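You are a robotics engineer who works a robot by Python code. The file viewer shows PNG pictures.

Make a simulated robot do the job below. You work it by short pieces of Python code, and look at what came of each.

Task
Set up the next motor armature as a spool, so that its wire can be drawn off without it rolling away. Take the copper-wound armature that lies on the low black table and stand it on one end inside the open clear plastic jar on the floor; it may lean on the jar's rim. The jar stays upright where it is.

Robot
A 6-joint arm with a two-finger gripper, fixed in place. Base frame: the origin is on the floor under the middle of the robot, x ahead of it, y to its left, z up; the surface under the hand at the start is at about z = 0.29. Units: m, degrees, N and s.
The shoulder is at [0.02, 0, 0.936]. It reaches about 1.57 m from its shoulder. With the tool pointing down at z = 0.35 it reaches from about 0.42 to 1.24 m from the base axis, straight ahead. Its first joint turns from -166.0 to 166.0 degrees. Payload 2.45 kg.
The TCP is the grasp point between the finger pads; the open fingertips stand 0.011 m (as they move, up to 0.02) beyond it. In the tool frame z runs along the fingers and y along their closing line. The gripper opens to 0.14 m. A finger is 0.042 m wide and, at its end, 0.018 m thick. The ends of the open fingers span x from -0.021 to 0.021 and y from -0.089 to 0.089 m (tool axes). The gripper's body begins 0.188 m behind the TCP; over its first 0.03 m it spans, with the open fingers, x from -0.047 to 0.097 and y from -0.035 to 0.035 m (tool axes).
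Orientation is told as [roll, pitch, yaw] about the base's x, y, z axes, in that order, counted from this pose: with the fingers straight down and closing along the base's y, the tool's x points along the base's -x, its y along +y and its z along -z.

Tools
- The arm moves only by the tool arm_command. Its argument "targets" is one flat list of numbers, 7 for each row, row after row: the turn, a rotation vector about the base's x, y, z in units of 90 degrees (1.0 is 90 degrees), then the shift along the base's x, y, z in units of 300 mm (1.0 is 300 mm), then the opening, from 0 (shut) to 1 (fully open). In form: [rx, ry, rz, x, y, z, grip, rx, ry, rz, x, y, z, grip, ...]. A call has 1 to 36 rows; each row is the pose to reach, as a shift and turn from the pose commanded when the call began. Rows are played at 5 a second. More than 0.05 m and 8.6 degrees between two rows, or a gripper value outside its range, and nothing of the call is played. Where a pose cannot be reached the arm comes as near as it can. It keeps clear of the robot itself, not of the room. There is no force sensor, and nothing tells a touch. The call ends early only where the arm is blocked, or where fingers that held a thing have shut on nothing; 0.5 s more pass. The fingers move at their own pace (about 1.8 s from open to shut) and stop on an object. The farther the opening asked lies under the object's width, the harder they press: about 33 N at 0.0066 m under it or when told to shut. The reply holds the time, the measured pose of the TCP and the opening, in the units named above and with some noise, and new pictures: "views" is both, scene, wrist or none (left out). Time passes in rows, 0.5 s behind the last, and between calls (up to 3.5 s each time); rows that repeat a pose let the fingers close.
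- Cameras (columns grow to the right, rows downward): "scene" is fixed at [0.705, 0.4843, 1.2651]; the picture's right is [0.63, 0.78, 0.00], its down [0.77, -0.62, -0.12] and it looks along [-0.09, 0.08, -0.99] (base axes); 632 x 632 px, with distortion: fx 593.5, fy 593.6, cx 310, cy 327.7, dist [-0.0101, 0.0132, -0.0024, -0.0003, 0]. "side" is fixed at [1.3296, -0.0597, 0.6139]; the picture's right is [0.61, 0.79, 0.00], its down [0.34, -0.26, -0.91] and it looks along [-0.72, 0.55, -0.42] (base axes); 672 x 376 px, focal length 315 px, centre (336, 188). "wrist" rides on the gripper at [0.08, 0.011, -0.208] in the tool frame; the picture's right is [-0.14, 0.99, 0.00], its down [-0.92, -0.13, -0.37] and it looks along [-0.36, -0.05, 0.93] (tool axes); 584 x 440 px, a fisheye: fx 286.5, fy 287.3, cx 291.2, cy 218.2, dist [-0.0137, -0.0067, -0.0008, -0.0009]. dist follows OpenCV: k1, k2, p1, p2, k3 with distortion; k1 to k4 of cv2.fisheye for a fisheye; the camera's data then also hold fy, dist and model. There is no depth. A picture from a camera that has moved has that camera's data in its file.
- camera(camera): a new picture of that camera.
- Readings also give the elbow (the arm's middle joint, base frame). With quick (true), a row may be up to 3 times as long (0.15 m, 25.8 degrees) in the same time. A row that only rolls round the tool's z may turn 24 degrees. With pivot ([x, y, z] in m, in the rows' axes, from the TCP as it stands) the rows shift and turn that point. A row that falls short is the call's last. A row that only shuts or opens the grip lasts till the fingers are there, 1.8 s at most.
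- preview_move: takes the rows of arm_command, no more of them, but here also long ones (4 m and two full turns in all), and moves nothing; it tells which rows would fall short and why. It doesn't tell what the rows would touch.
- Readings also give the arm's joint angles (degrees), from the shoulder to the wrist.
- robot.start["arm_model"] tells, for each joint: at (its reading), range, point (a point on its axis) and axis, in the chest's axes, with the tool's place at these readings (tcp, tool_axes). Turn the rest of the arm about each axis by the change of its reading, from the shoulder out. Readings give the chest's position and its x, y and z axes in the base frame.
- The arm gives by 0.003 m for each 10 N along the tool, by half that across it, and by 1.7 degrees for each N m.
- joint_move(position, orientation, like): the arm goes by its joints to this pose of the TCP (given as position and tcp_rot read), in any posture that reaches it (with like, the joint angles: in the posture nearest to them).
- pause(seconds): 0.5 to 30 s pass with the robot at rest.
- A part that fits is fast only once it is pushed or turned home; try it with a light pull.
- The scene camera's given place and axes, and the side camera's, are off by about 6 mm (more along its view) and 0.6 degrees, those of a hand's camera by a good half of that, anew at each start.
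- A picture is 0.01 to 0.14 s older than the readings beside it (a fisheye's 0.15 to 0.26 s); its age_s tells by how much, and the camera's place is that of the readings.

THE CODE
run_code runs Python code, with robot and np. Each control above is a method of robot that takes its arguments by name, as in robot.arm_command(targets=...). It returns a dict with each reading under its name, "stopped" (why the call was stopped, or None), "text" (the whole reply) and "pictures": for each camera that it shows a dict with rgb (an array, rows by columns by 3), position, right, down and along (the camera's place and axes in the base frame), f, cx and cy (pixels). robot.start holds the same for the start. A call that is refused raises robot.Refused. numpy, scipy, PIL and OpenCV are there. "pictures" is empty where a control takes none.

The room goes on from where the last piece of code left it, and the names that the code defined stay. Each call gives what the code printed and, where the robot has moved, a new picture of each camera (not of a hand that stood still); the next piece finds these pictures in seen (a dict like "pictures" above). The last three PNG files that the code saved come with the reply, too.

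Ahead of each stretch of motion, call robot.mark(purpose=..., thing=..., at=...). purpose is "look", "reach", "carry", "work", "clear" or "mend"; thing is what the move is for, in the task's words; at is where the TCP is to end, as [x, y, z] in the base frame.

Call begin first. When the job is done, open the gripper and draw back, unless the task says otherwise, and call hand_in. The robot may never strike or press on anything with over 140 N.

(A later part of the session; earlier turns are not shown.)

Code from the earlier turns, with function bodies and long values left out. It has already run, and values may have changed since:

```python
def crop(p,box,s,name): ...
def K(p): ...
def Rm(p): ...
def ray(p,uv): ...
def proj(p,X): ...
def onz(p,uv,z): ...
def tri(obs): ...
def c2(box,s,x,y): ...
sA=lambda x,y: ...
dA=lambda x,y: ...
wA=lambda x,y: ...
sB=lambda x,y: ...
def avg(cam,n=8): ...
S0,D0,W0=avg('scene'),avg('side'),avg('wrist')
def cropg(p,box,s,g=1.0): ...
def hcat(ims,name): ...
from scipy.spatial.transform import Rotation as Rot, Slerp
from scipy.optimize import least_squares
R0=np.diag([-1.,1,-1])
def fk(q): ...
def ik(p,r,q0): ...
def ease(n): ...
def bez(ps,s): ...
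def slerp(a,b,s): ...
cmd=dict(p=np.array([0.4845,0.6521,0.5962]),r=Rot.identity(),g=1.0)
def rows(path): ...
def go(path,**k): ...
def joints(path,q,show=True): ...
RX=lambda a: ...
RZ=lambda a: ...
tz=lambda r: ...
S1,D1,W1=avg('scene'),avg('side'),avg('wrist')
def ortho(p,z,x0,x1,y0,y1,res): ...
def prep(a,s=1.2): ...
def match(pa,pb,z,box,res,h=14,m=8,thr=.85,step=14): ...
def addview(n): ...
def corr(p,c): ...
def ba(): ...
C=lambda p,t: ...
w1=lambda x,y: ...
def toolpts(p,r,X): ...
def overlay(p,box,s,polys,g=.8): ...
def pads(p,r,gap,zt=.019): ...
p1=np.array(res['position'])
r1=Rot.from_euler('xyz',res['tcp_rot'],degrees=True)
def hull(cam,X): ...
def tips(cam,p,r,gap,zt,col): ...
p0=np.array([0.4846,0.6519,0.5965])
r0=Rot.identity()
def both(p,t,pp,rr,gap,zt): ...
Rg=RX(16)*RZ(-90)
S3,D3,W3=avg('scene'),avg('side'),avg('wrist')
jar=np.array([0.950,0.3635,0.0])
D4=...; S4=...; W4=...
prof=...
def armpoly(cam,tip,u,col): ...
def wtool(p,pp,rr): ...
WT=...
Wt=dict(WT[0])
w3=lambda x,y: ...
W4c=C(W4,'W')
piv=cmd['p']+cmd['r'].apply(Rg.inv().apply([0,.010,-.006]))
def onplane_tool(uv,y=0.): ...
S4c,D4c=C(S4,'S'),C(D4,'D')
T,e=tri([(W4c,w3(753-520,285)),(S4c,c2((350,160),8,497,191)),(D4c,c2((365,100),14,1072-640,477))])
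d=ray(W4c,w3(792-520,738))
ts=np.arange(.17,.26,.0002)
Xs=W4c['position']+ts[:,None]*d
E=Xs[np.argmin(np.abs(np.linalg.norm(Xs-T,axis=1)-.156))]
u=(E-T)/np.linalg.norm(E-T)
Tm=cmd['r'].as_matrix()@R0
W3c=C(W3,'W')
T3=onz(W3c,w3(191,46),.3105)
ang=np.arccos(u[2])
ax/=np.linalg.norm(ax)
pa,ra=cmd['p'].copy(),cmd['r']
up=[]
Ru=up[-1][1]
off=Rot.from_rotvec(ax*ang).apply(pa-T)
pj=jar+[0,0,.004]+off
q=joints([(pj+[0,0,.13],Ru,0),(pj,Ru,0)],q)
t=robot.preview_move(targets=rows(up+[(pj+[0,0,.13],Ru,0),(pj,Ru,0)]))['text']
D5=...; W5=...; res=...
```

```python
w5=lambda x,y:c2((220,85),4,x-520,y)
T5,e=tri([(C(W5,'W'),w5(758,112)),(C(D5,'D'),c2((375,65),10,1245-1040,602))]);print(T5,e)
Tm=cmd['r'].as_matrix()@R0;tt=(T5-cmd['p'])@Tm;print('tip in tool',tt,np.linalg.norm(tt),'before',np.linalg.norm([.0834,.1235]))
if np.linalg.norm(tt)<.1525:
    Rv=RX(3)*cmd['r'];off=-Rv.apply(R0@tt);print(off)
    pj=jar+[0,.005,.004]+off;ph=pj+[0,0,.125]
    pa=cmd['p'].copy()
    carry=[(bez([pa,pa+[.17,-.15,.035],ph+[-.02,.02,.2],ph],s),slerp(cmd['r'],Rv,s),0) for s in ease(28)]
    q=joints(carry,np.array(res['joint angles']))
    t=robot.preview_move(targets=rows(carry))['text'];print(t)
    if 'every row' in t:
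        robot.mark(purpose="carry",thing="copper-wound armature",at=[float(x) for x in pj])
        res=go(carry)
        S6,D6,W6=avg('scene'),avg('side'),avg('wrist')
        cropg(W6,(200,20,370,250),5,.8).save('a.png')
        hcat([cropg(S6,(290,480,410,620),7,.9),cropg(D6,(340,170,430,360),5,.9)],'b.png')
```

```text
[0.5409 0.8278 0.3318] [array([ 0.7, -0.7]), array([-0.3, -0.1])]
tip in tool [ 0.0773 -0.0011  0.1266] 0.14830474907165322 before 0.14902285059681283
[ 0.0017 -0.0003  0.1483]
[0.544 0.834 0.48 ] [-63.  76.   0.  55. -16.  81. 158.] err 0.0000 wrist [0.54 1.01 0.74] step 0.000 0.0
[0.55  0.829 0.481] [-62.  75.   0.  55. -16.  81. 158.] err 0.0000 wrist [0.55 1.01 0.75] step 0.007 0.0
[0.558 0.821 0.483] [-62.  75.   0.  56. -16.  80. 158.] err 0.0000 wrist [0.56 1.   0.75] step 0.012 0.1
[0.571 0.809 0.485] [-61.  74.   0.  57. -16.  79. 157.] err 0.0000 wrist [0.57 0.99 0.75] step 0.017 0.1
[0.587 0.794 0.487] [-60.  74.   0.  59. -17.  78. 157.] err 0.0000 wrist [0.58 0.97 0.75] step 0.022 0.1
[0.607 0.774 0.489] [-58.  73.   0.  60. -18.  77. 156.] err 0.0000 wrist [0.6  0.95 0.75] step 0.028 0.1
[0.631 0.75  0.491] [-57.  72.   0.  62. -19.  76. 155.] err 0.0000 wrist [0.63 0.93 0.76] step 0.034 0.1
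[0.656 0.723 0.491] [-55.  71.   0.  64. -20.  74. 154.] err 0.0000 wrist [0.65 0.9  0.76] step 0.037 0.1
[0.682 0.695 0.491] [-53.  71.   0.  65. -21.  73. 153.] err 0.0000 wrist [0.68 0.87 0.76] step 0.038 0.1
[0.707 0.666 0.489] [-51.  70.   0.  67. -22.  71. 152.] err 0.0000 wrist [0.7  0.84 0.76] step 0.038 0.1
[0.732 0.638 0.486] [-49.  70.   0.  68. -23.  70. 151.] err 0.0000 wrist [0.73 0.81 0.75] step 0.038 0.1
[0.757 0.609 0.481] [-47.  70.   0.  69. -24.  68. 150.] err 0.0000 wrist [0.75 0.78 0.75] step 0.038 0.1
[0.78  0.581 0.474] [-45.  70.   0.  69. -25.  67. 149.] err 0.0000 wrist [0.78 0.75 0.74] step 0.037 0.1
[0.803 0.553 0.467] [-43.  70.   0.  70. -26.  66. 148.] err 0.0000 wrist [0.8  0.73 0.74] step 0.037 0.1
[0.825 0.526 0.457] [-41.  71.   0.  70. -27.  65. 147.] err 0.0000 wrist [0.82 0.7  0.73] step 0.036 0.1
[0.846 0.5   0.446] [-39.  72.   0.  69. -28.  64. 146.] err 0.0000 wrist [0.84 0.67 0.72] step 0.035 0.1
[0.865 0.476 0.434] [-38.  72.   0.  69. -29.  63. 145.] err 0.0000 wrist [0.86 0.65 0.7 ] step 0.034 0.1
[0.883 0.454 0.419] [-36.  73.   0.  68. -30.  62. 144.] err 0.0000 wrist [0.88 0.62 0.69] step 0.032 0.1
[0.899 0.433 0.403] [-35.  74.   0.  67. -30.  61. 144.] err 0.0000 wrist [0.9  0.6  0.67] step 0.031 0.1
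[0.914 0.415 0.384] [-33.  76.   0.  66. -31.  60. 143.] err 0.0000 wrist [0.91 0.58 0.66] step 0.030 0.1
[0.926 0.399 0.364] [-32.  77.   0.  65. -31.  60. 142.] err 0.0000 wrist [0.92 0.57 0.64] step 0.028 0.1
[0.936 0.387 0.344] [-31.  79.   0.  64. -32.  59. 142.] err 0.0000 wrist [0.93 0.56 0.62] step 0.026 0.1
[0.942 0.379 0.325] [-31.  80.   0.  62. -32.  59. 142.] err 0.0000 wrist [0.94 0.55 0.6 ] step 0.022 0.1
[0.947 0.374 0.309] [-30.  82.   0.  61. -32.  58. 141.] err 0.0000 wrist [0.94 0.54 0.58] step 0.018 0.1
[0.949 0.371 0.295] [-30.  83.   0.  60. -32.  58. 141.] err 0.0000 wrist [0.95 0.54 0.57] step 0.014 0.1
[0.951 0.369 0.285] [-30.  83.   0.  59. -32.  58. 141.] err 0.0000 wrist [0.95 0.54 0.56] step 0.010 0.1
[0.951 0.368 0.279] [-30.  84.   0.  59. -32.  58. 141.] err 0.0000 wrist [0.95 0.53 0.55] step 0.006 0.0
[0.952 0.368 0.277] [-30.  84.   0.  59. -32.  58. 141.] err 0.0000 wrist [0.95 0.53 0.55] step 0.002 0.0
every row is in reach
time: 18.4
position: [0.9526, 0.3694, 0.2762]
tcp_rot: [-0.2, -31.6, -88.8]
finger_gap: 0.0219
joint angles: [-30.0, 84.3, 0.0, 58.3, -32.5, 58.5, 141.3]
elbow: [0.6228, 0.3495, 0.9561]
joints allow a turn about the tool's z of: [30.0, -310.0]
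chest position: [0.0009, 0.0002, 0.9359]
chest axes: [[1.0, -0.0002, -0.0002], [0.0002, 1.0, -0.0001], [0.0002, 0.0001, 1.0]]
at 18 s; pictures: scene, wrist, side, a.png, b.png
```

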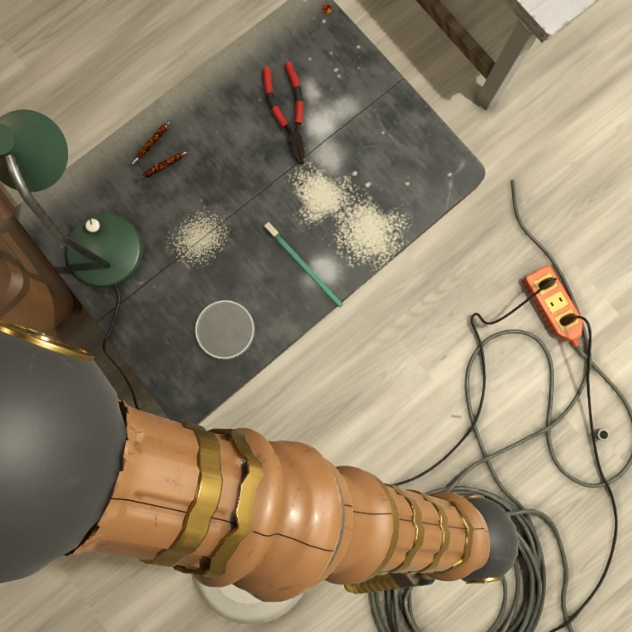

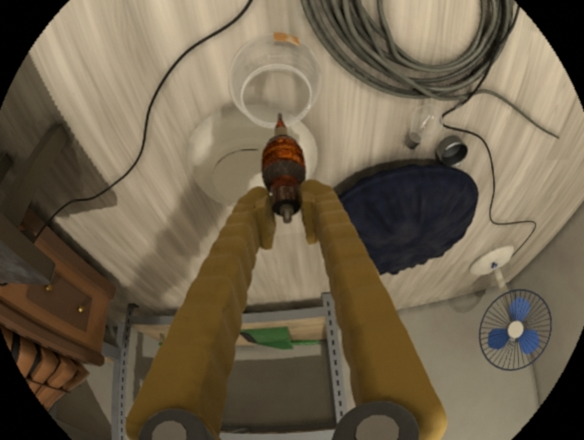

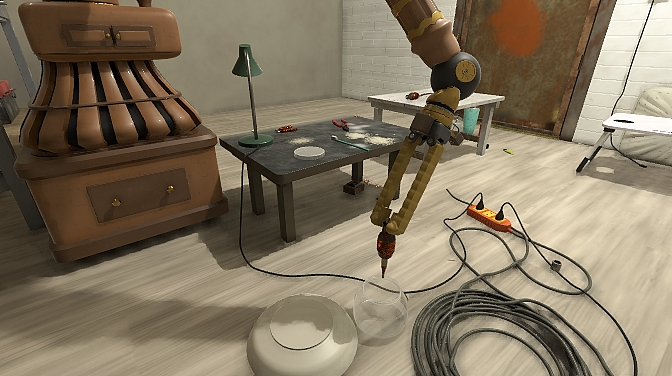

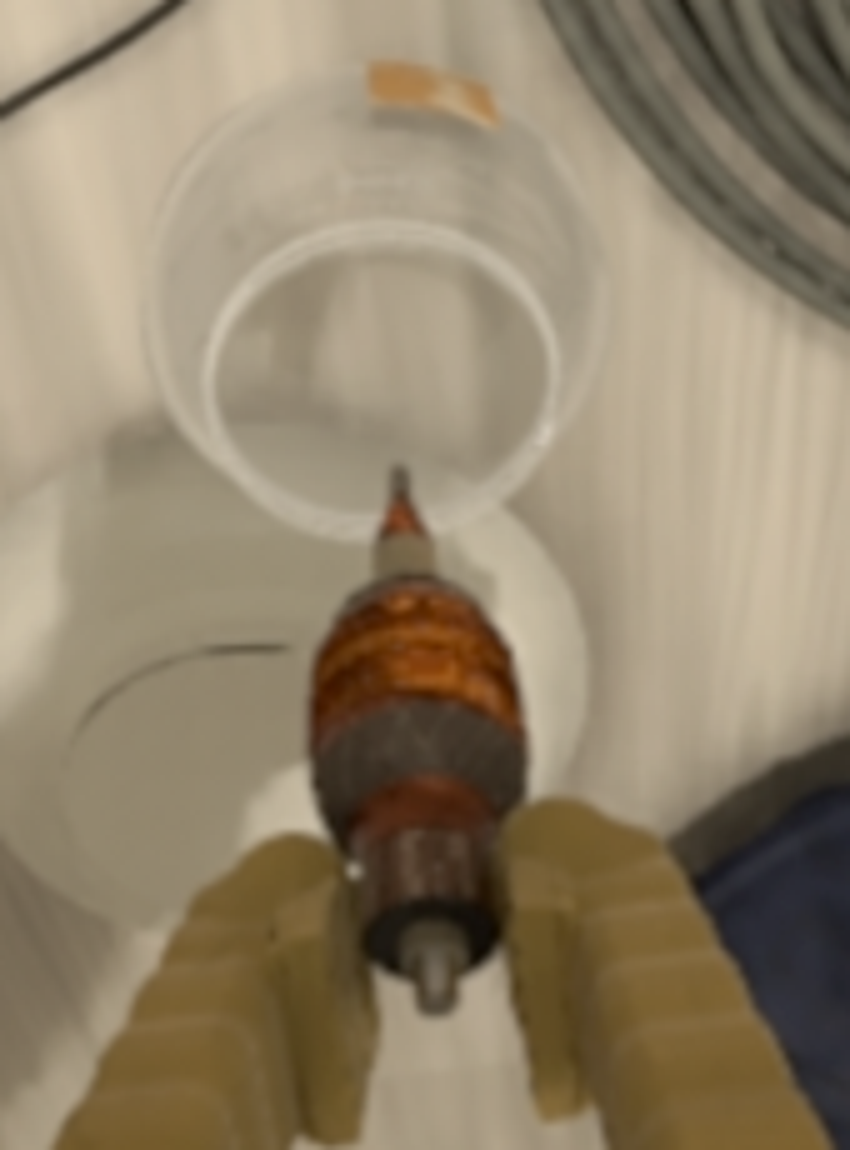

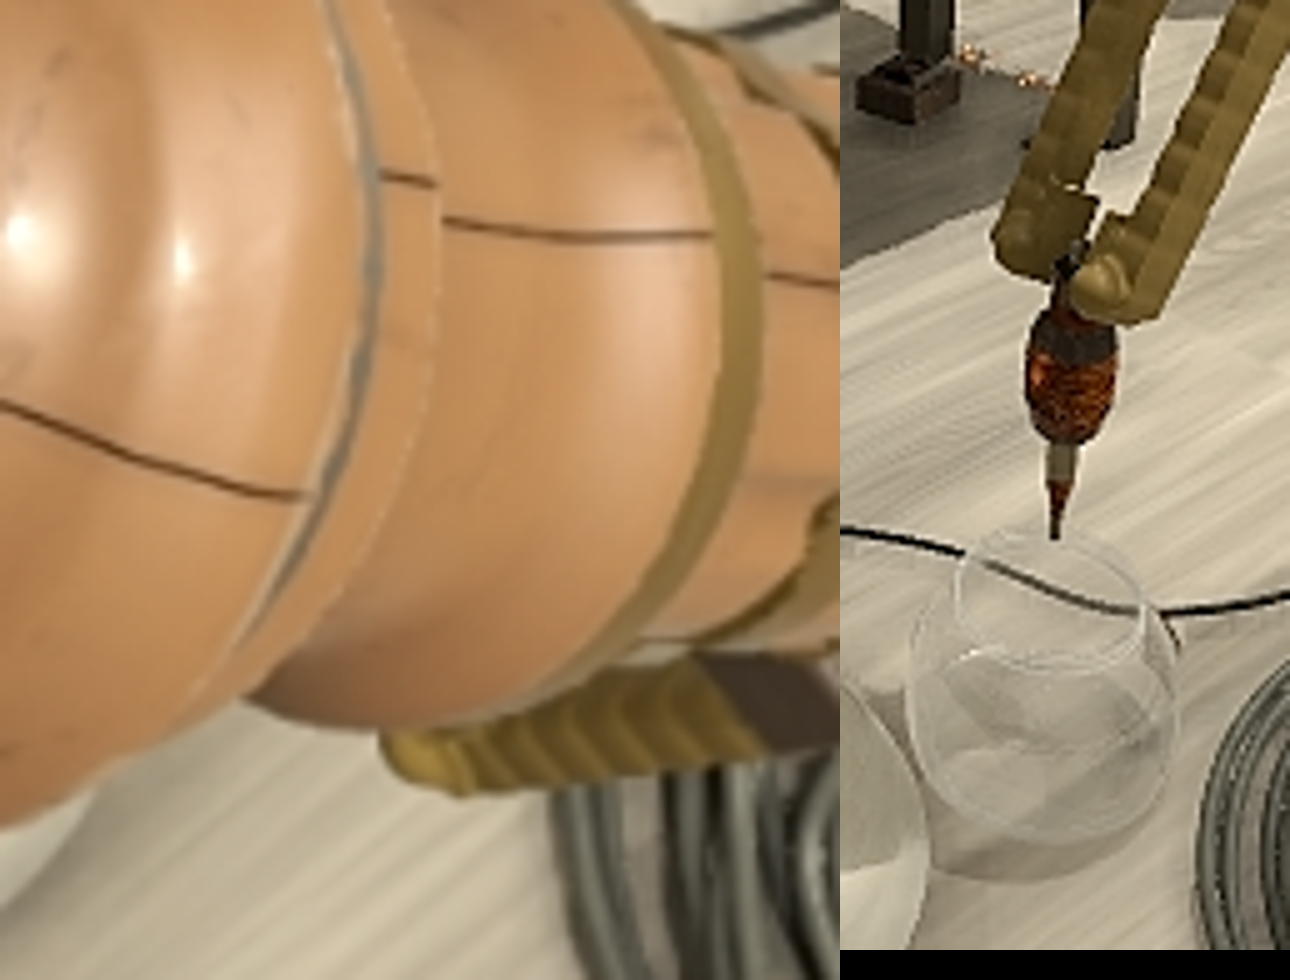

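```python
W6c,D6c,Sc,Dc=C(W6,'W'),C(D6,'D'),C(S0,'S'),C(D0,'D')
w6=lambda x,y:c2((200,20),5,x,y)
rimW=np.array([w6(*a) for a in [(209,385),(556,375),(385,228),(350,529),(255,275),(510,270),(255,480),(515,478)]])
rimD=np.array([c2((320,250),8,*a) for a in [(346,305),(645,340),(480,203),(505,425),(375,238),(600,250),(390,388),(600,408)]])
rimS=np.array([sB(*a) for a in [(316,566),(679,566),(497,379),(497,753)]])
def fitrim(obs):
    f=lambda x:np.concatenate([np.linalg.norm(onz(c,uv,x[2])[:,:2]-x[:2],axis=1)-x[3] for c,uv in obs])
    s=least_squares(f,[.95,.363,.095,.043]);return s.x,np.abs(s.fun).max()
print(fitrim([(W6c,rimW),(Dc,rimD),(Sc,rimS)]),fitrim([(W6c,rimW),(Dc,rimD)]),fitrim([(Dc,rimD),(Sc,rimS)]))
rim=fitrim([(W6c,rimW),(Dc,rimD)])[0]
T6,e=tri([(W6c,w6(399,466)),(D6c,c2((340,170),5,1055-840,540))]);print(T6,e,cmd['p']-off)
E6,e=tri([(W6c,w6(436,1000)),(D6c,c2((340,170),5,1079-840,240))]);print(E6,e)
th=np.linspace(0,2*np.pi,60)
circ=lambda c,r,z:np.c_[c[0]+r*np.cos(th),c[1]+r*np.sin(th),np.full(60,z)]
def jarpoly(cam): return [(cam,circ(rim,rim[3],rim[2]),(255,0,0)),(cam,circ(rim,.055,0),(0,0,255)),(cam,circ(rim,.065,.04),(0,160,0))]
def enh(p):
    q=dict(p);q['rgb']=np.clip((p['rgb'].astype(float)-110)*2.2,0,255).astype(np.uint8);return q
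hcat([overlay(enh(W6),(220,20,335,140),6,jarpoly(W6c),1),overlay(enh(D6),(345,265,420,355),9,jarpoly(D6c),1)],'a.png')
hcat([cropg(enh(W6),(220,20,335,140),6),cropg(enh(D6),(345,265,420,355),9)],'b.png')
```

```text
(array([0.9479, 0.367 , 0.0927, 0.0441]), np.float64(0.0046685666615901705)) (array([0.947 , 0.3681, 0.0917, 0.0443]), np.float64(0.0028254419685323842)) (array([0.9491, 0.3637, 0.0962, 0.0438]), np.float64(0.0023847020570382446))
[0.9498 0.3656 0.1269] [array([-0.5,  0.3]), array([0.3, 0.2])] [0.95   0.3685 0.129 ]
[0.9492 0.3676 0.283 ] [array([-0.9,  0.8]), array([0.4, 0.3])]
at 18 s; pictures: a.png, b.png
```

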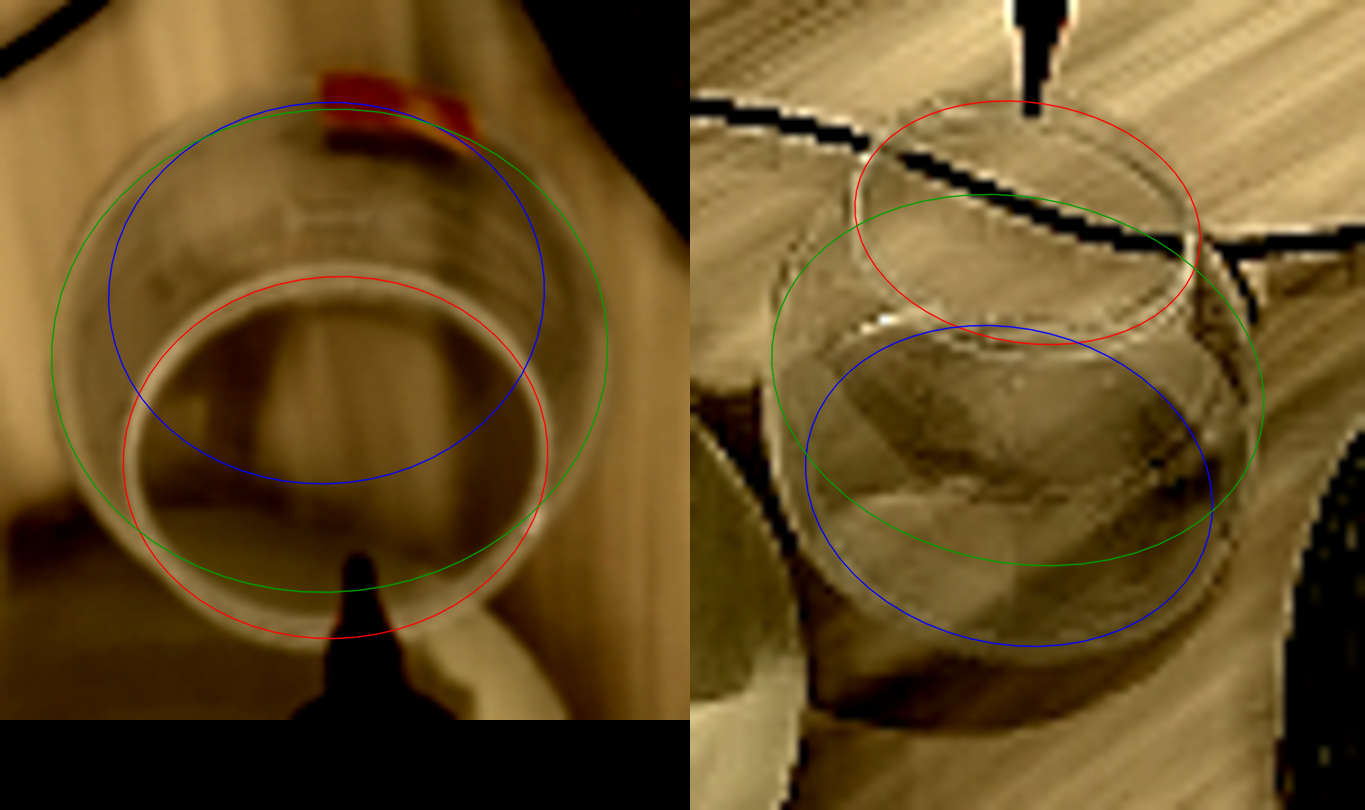

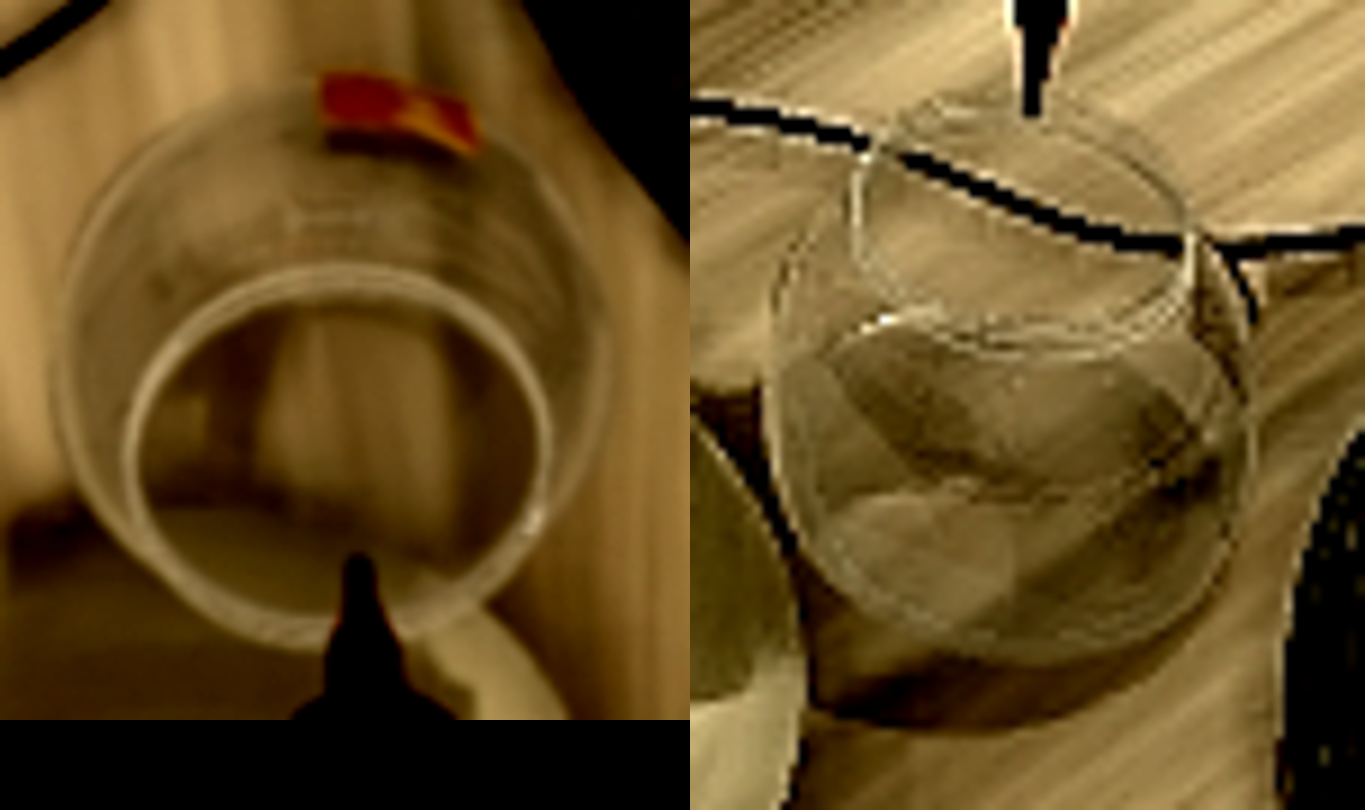

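```python
pa,ra=cmd['p'].copy(),cmd['r']
pd_=pa+[-.003,.005,-.1252];foot=pd_-off
leanpose=lambda a,g=0:(foot+RX(a).apply(off),RX(a)*ra,g)
ss=np.array([.02,.08,.18,.31,.45,.59,.72,.83,.91,.96,.99,1.0])
path=[(bez([pa,pa+[-.003,.005,-.05],pd_],s),ra,0) for s in ss]+[leanpose(a) for a in (1,3,5.5,7.3,8)]
t=robot.preview_move(targets=rows(path))['text'];print(t)
if 'every row' in t:
    robot.mark(purpose="carry",thing="copper-wound armature",at=[float(x) for x in leanpose(15)[0]])
    res=go(path)
    S7,D7,W7=avg('scene'),avg('side'),avg('wrist')
    hcat([cropg(W6,(200,60,370,250),4,.8),cropg(W7,(200,60,370,250),4,.8)],'a.png')
    hcat([cropg(D6,(340,240,430,360),7,.9),cropg(D7,(340,240,430,360),7,.9)],'b.png')
    print(cmd['p'],cmd['r'].as_euler('xyz',degrees=True))
```

```text
every row is in reach
time: 22.0
position: [0.9502, 0.353, 0.1504]
tcp_rot: [-0.3, -23.3, -88.5]
finger_gap: 0.0219
joint angles: [-27.3, 91.0, 0.0, 55.3, -28.3, 48.2, 137.7]
elbow: [0.6429, 0.3226, 0.8774]
joints allow a turn about the tool's z of: [30.0, -310.0]
chest position: [0.0009, 0.0002, 0.9359]
chest axes: [[1.0, -0.0002, -0.0002], [0.0002, 1.0, -0.0001], [0.0002, 0.0001, 1.0]]
[0.9487 0.3525 0.1506] [ -0.0435 -23.2748 -88.7021]
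at 22 s; pictures: scene, wrist, side, a.png, b.png
```

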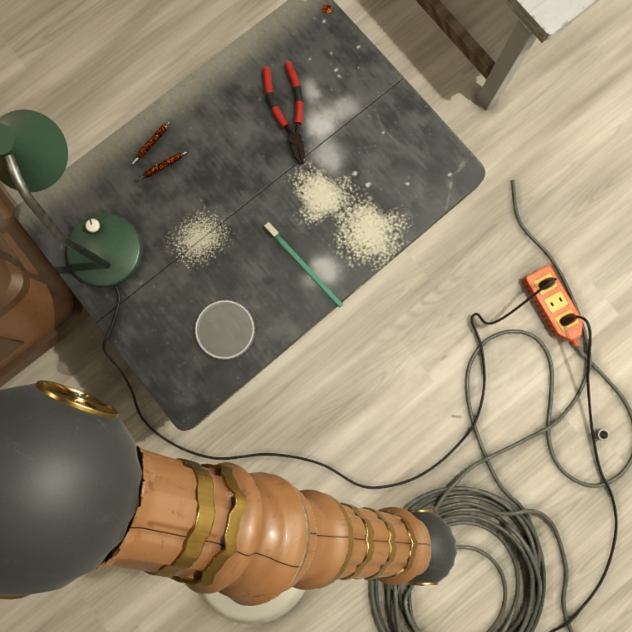

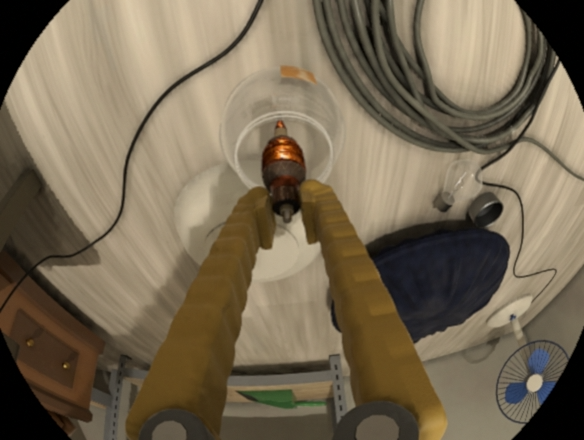

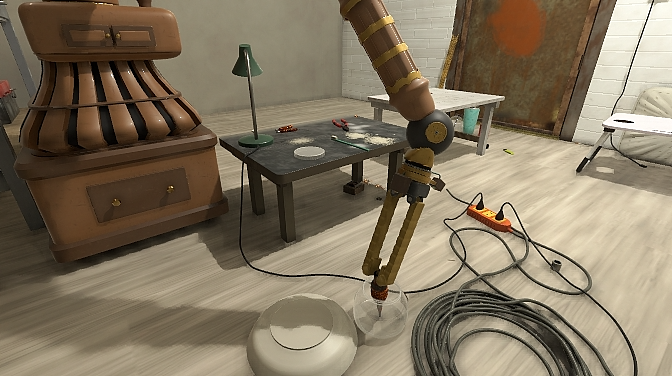

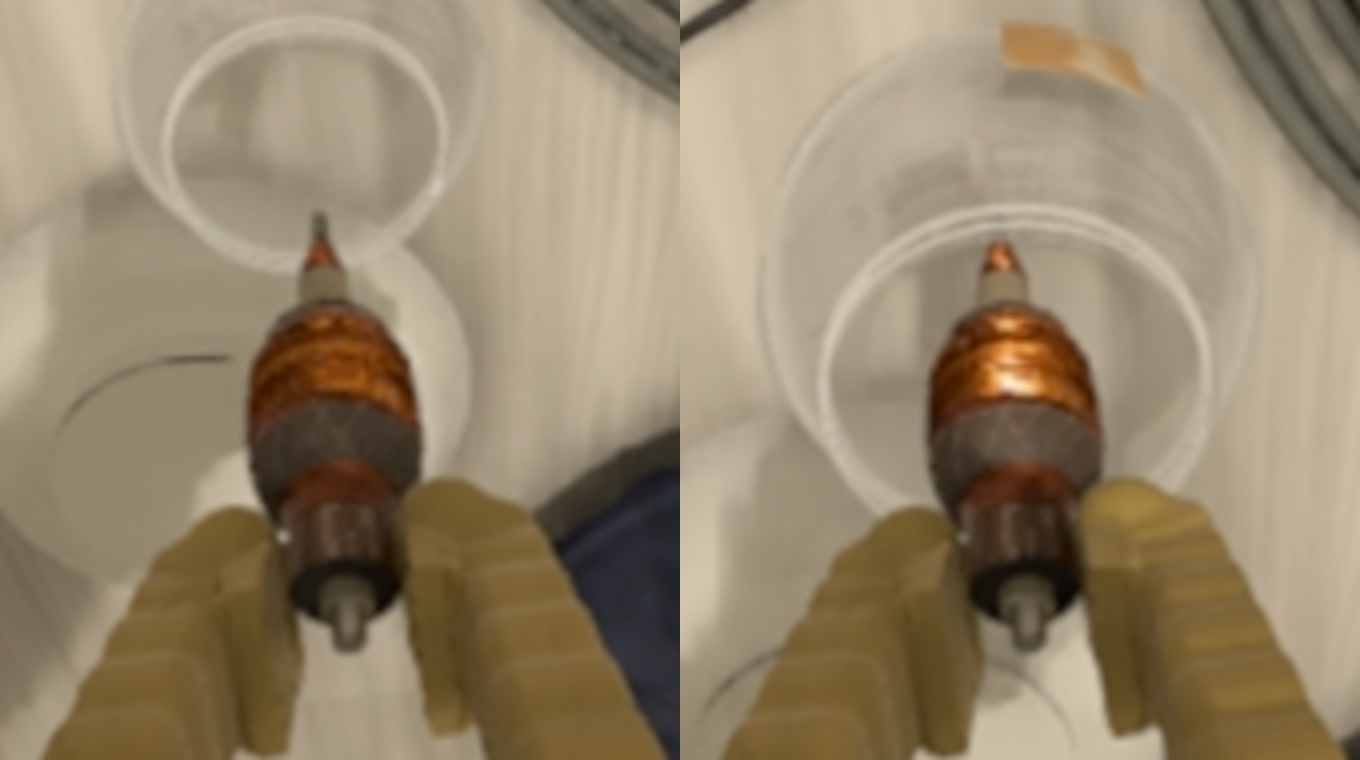

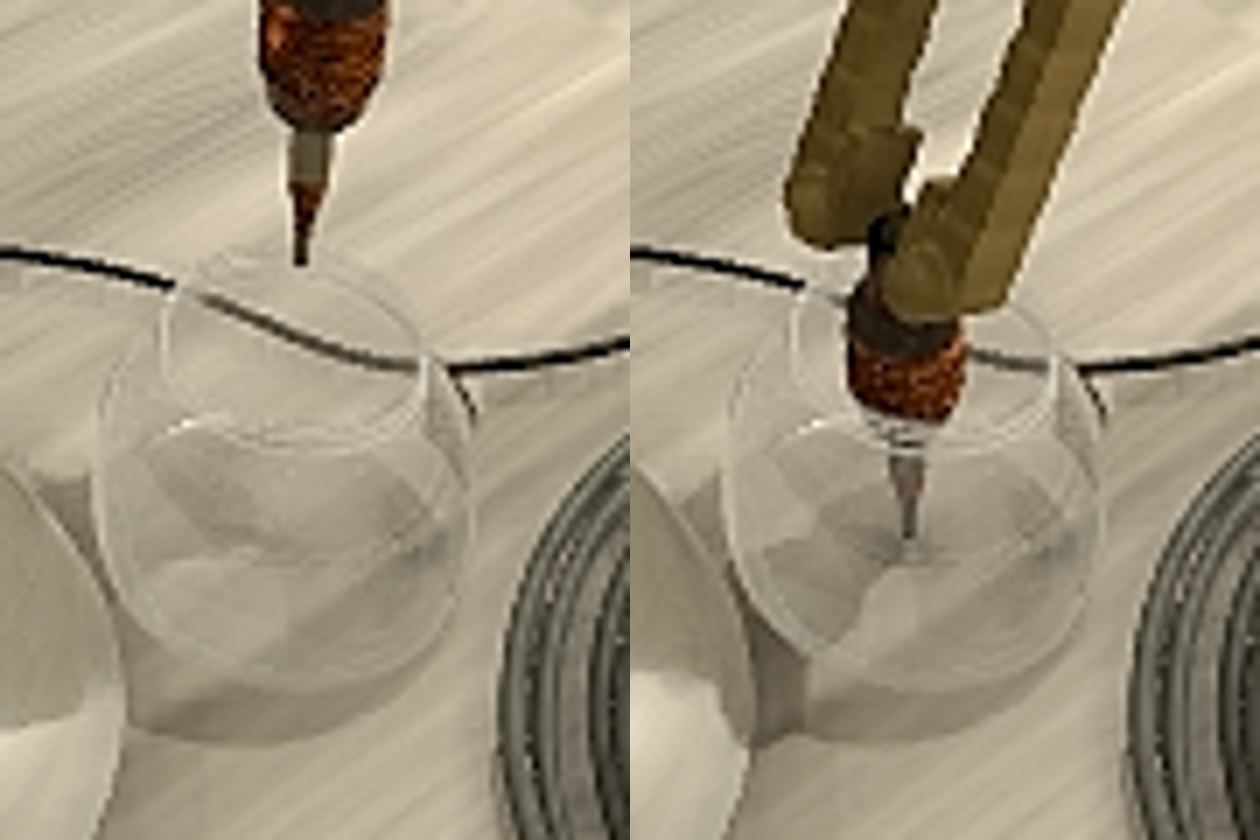

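```python
W7c,D7c=C(W7,'W'),C(D7,'D')
w7=lambda x,y:c2((200,60),4,x-680,y)
rim7=np.array([w7(*a) for a in [(822,392),(1207,378),(1020,226),(885,272),(1150,268),(865,492),(1175,478)]])
for z in (.088,.092,.096,.100):
    Pz=onz(W7c,rim7,z)[:,:2];s=least_squares(lambda x:np.linalg.norm(Pz-x[:2],axis=1)-x[2],[.95,.36,.04]);print(z,s.x,np.abs(s.fun).max())
T7,e=tri([(W7c,w7(999,214)),(D7c,c2((340,240),7,909-630,540))]);print(T7,e)
E7=W7c['position']+ray(W7c,w7(1028,640))*np.linalg.norm(E6-W6c['position']);u7=(E7-T7)/np.linalg.norm(E7-T7);print(E7,u7)
print('axis at rim',T7+u7*(.094-T7[2])/u7[2])
cropg(W7,(215,60,350,200),7,1.6).save('a.png')
```

```text
0.088 [0.9471 0.3612 0.0449] 0.00033665068119714814
0.092 [0.9473 0.3638 0.0441] 0.00033063731291569504
0.096 [0.9475 0.3664 0.0433] 0.00032462399481616305
0.1 [0.9477 0.369  0.0425] 0.0003186109489873301
[ 0.9449  0.37   -0.0013] [array([-0.4,  0.3]), array([0.2, 0.1])]
[0.9463 0.3516 0.1561] [ 0.0086 -0.1161  0.9932]
axis at rim [0.9457 0.3588 0.094 ]
at 22 s; pictures: a.png
```

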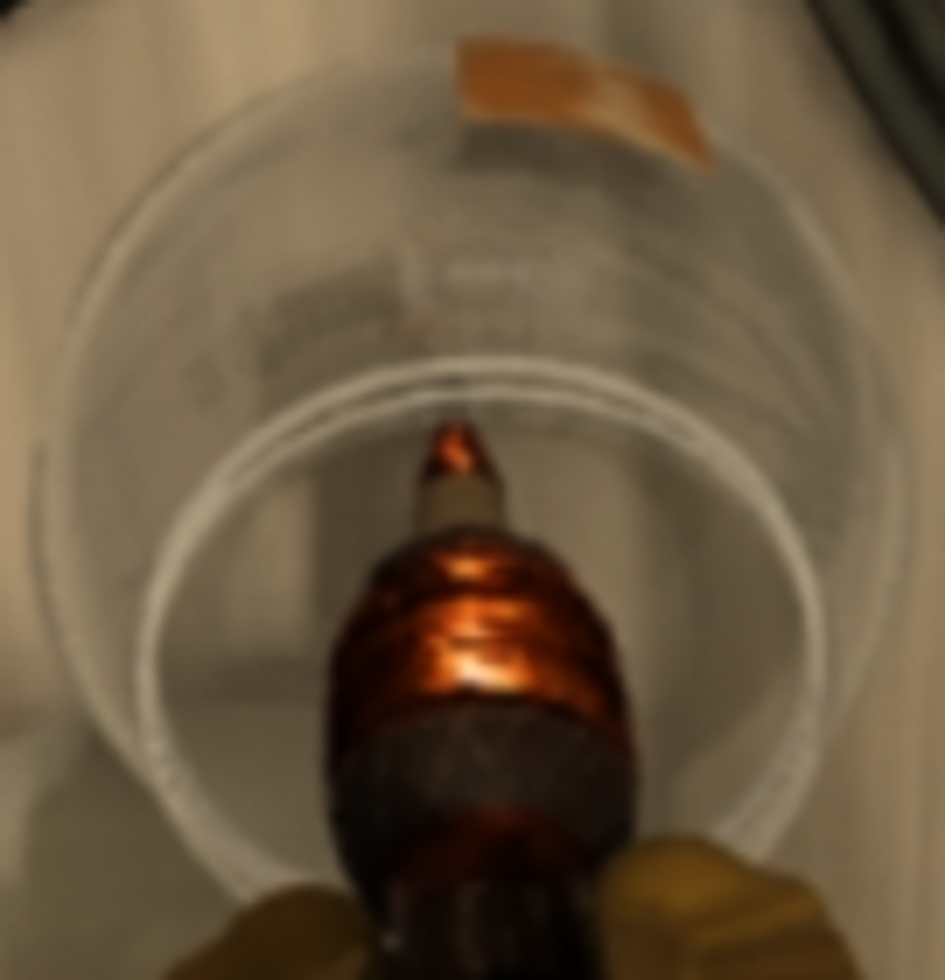

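```python
robot.mark(purpose="carry",thing="copper-wound armature",at=[float(x) for x in leanpose(15.5)[0]])
res=go([leanpose(a) for a in (9,11,13,14.5,15.2,15.5)],views='both')
D8,W8=res['pictures'].get('side') or avg('side'),avg('wrist')
pr,rr,_=leanpose(15.5)
pout=pr-0.17*tz(rr)
robot.mark(purpose="clear",thing="copper-wound armature",at=[float(x) for x in pout])
res=go([leanpose(15.5,.19),leanpose(15.5,.36)])
D9,W9=avg('side'),avg('wrist')
hcat([cropg(W8,(200,60,370,250),4,.9),cropg(W9,(200,60,370,250),4,.9)],'a.png')
hcat([cropg(D8,(340,240,430,360),7,.9),cropg(D9,(340,240,430,360),7,.9)],'b.png')
```

```text
time: 23.7
position: [0.9499, 0.3336, 0.1466]
tcp_rot: [-0.2, -15.7, -88.8]
finger_gap: 0.0219
joint angles: [-24.4, 88.5, 0.0, 61.4, -23.2, 38.9, 132.4]
elbow: [0.657, 0.2888, 0.907]
joints allow a turn about the tool's z of: [40.0, -300.0]
chest position: [0.0008, 0.0002, 0.9359]
chest axes: [[1.0, -0.0002, -0.0002], [0.0002, 1.0, -0.0001], [0.0002, 0.0001, 1.0]]
time: 25.2
position: [0.9485, 0.3341, 0.1461]
tcp_rot: [0.1, -15.8, -88.8]
finger_gap: 0.0507
joint angles: [-24.4, 88.4, 0.0, 61.7, -23.7, 38.5, 132.9]
elbow: [0.6565, 0.2887, 0.9109]
joints allow a turn about the tool's z of: [40.0, -300.0]
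chest position: [0.0008, 0.0002, 0.9359]
chest axes: [[1.0, -0.0002, -0.0002], [0.0002, 1.0, -0.0001], [0.0002, 0.0001, 1.0]]
at 25 s; pictures: scene, wrist, side, a.png, b.png
```

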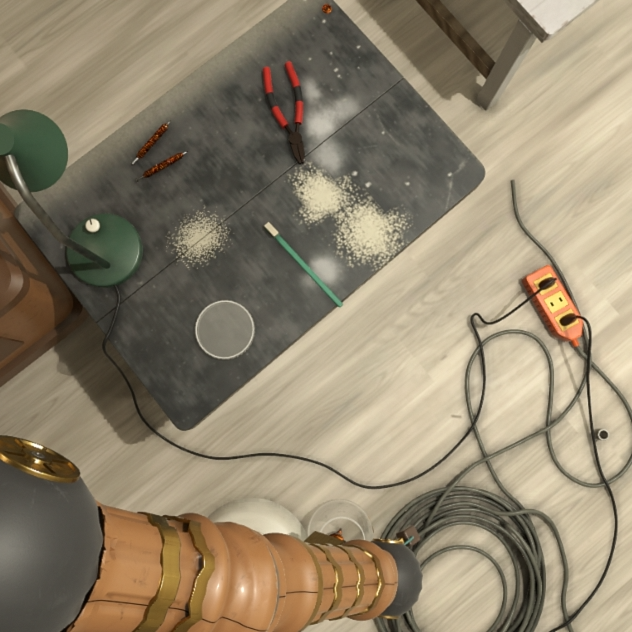

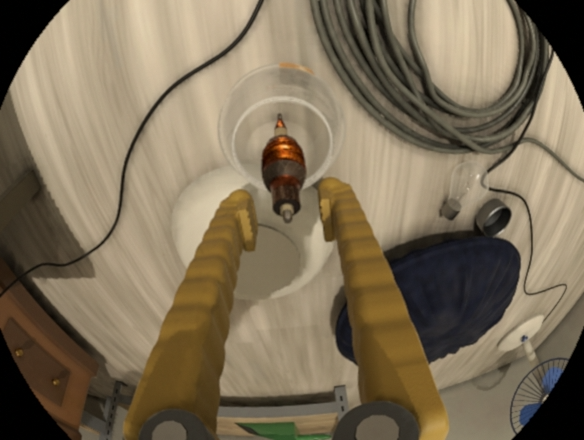

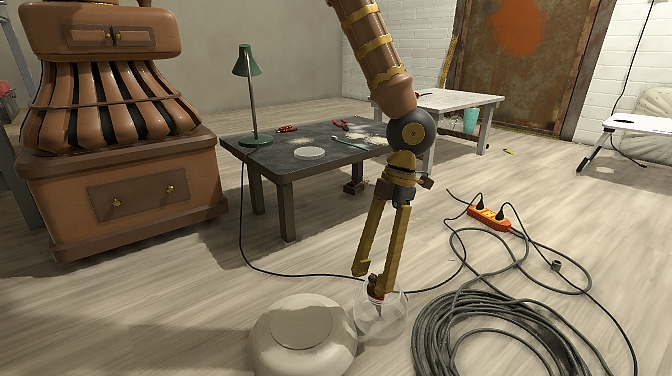

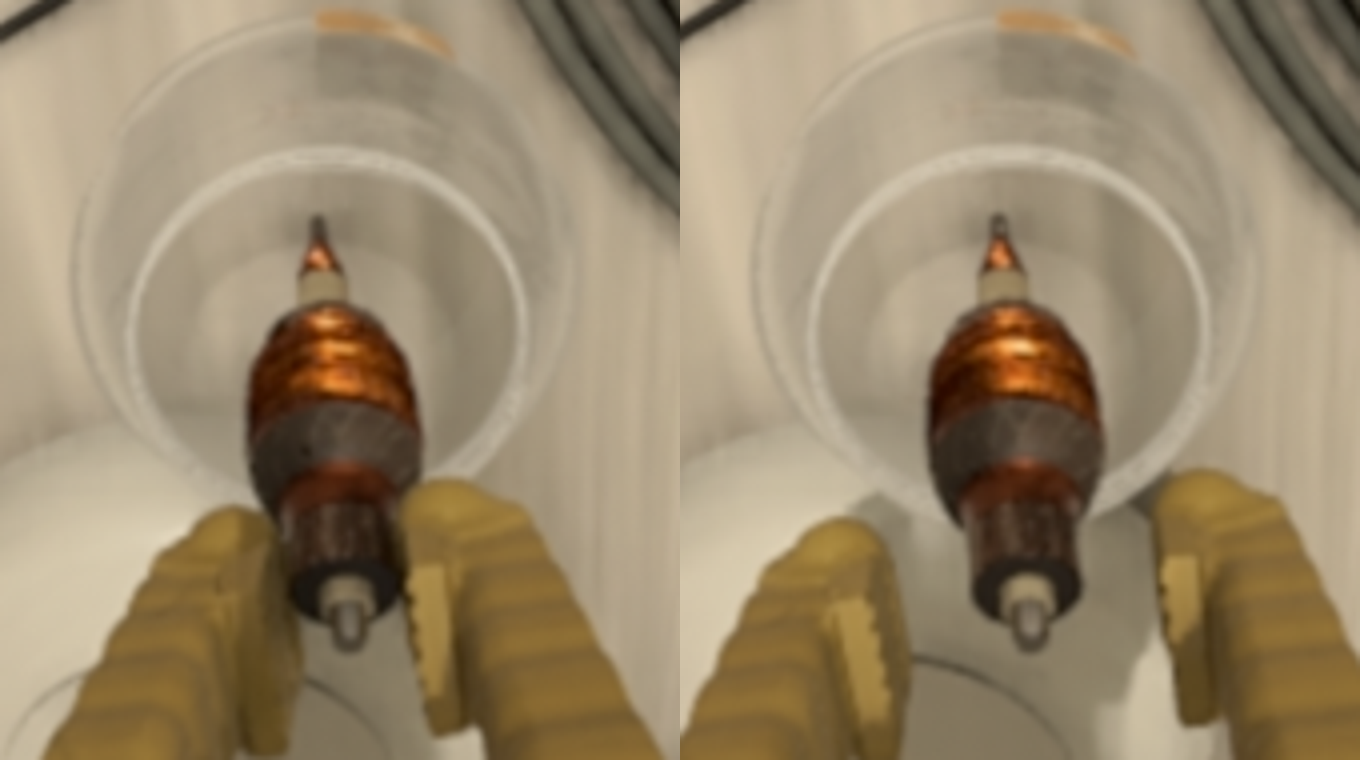

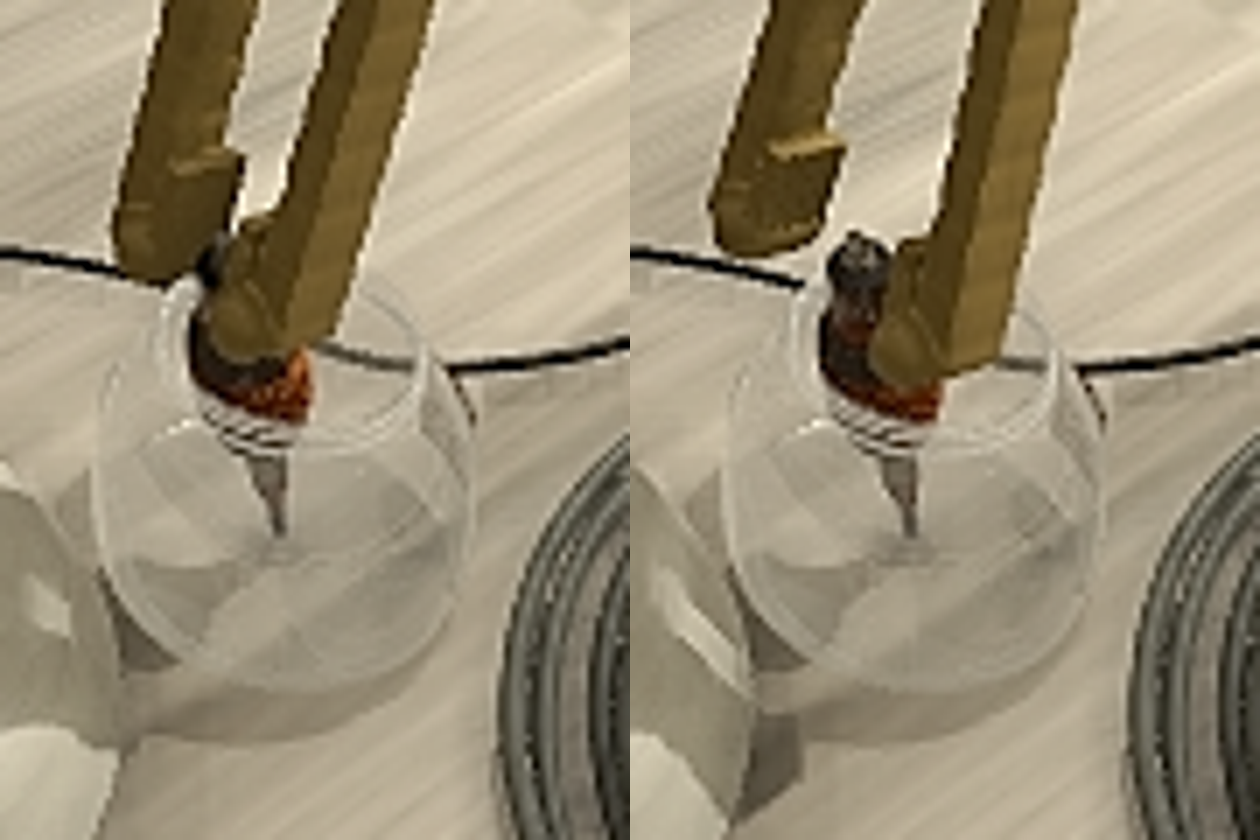

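```python
pout=pr-0.20*tz(rr)
robot.mark(purpose="clear",thing="copper-wound armature",at=[float(x) for x in pout])
res=go([(pr+s*(pout-pr),rr,.36+.64*s) for s in ease(9)])
D10,W10,S10=avg('side'),avg('wrist'),avg('scene')
hcat([cropg(D0,(340,240,430,360),7,.9),cropg(D10,(340,240,430,360),7,.9)],'a.png')
cropg(W10,(220,90,350,230),6,.9).save('b.png')
```

```text
time: 27.5
position: [0.9481, 0.389, 0.3377]
tcp_rot: [0.2, -15.9, -88.7]
finger_gap: 0.1399
joint angles: [-27.3, 74.9, 0.0, 70.6, -21.0, 43.3, 132.4]
elbow: [0.6305, 0.3142, 1.0723]
joints allow a turn about the tool's z of: [40.0, -300.0]
chest position: [0.0008, 0.0002, 0.9359]
chest axes: [[1.0, -0.0002, -0.0002], [0.0002, 1.0, -0.0001], [0.0002, 0.0001, 1.0]]
at 27 s; pictures: scene, wrist, side, a.png, b.png
```

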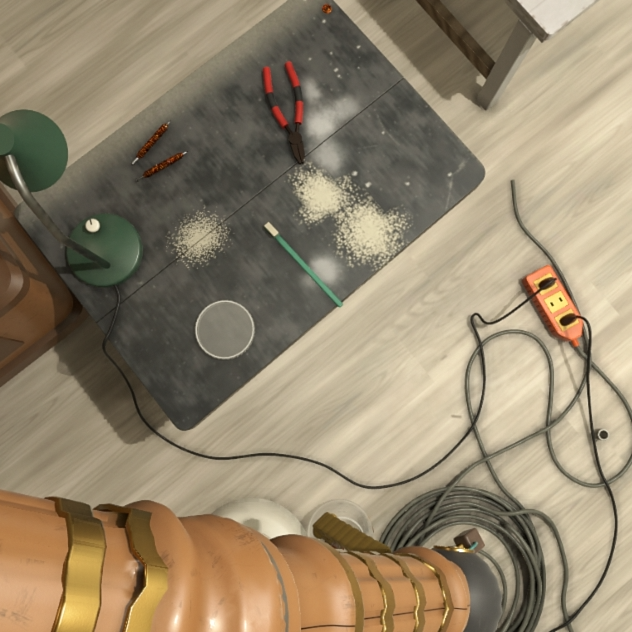

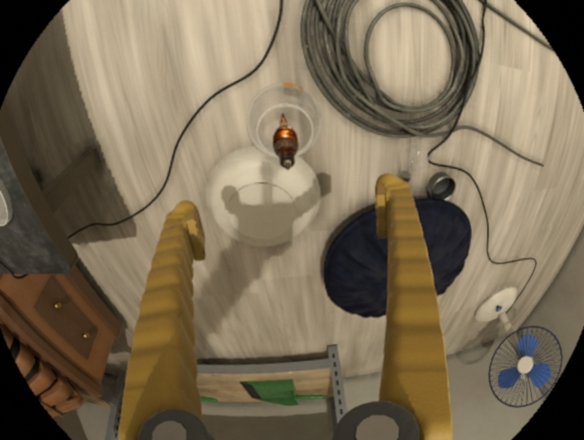

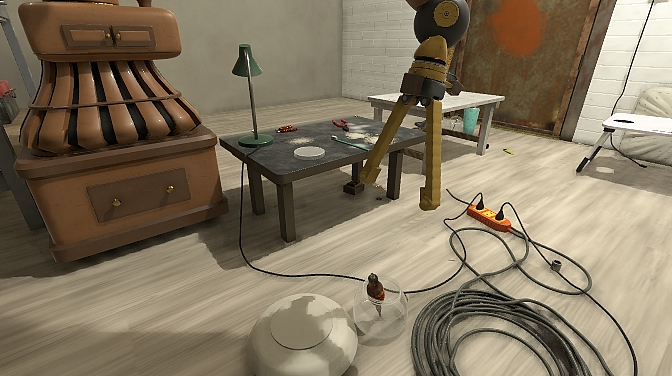

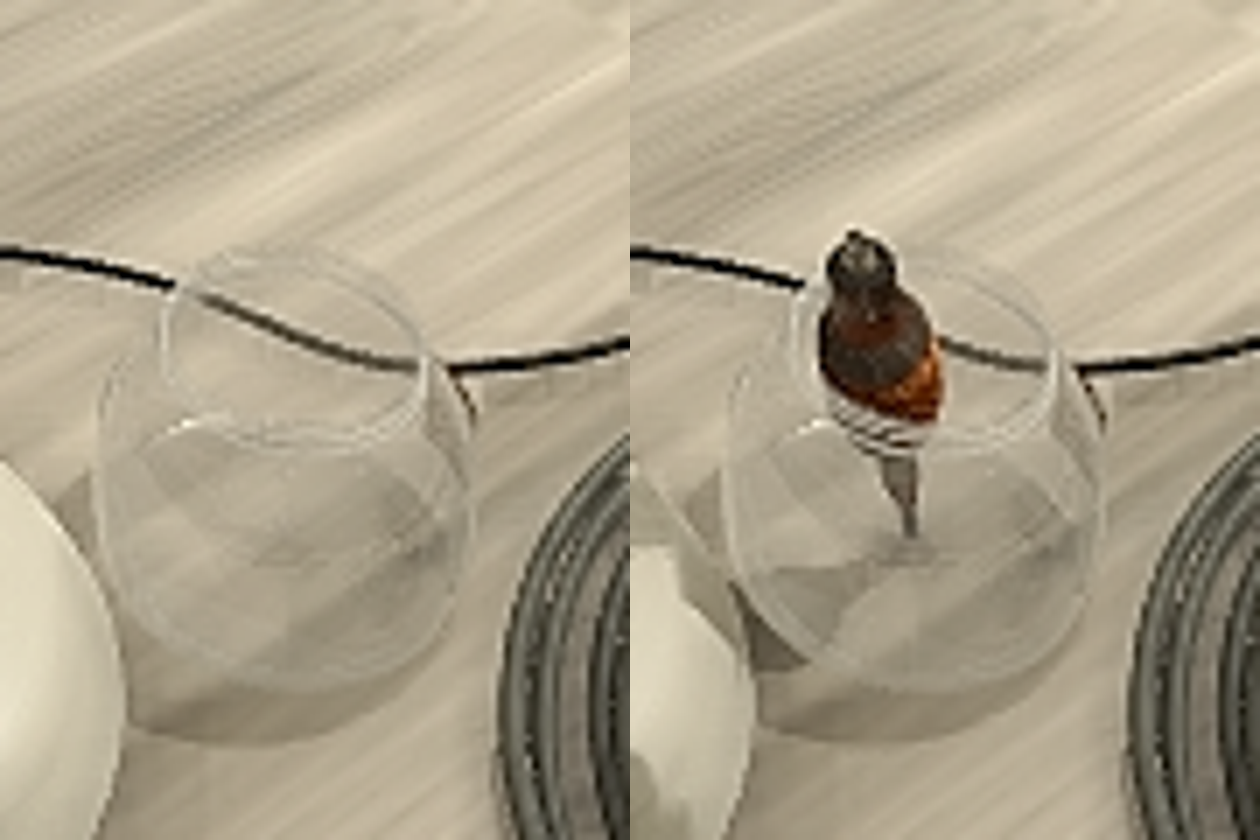

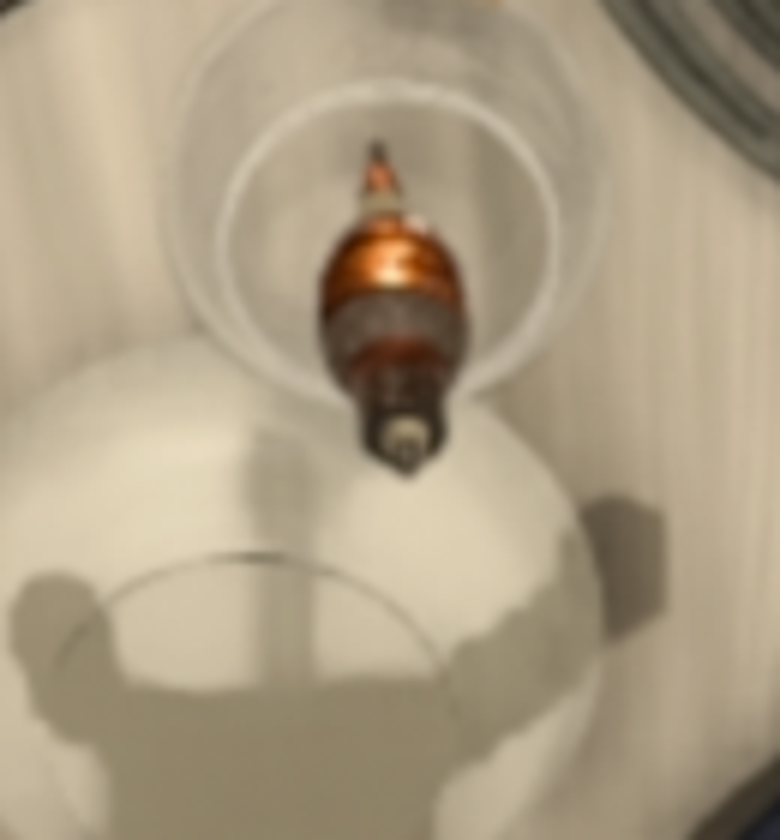

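Request:
hand_in()

```text
Handed in.
```

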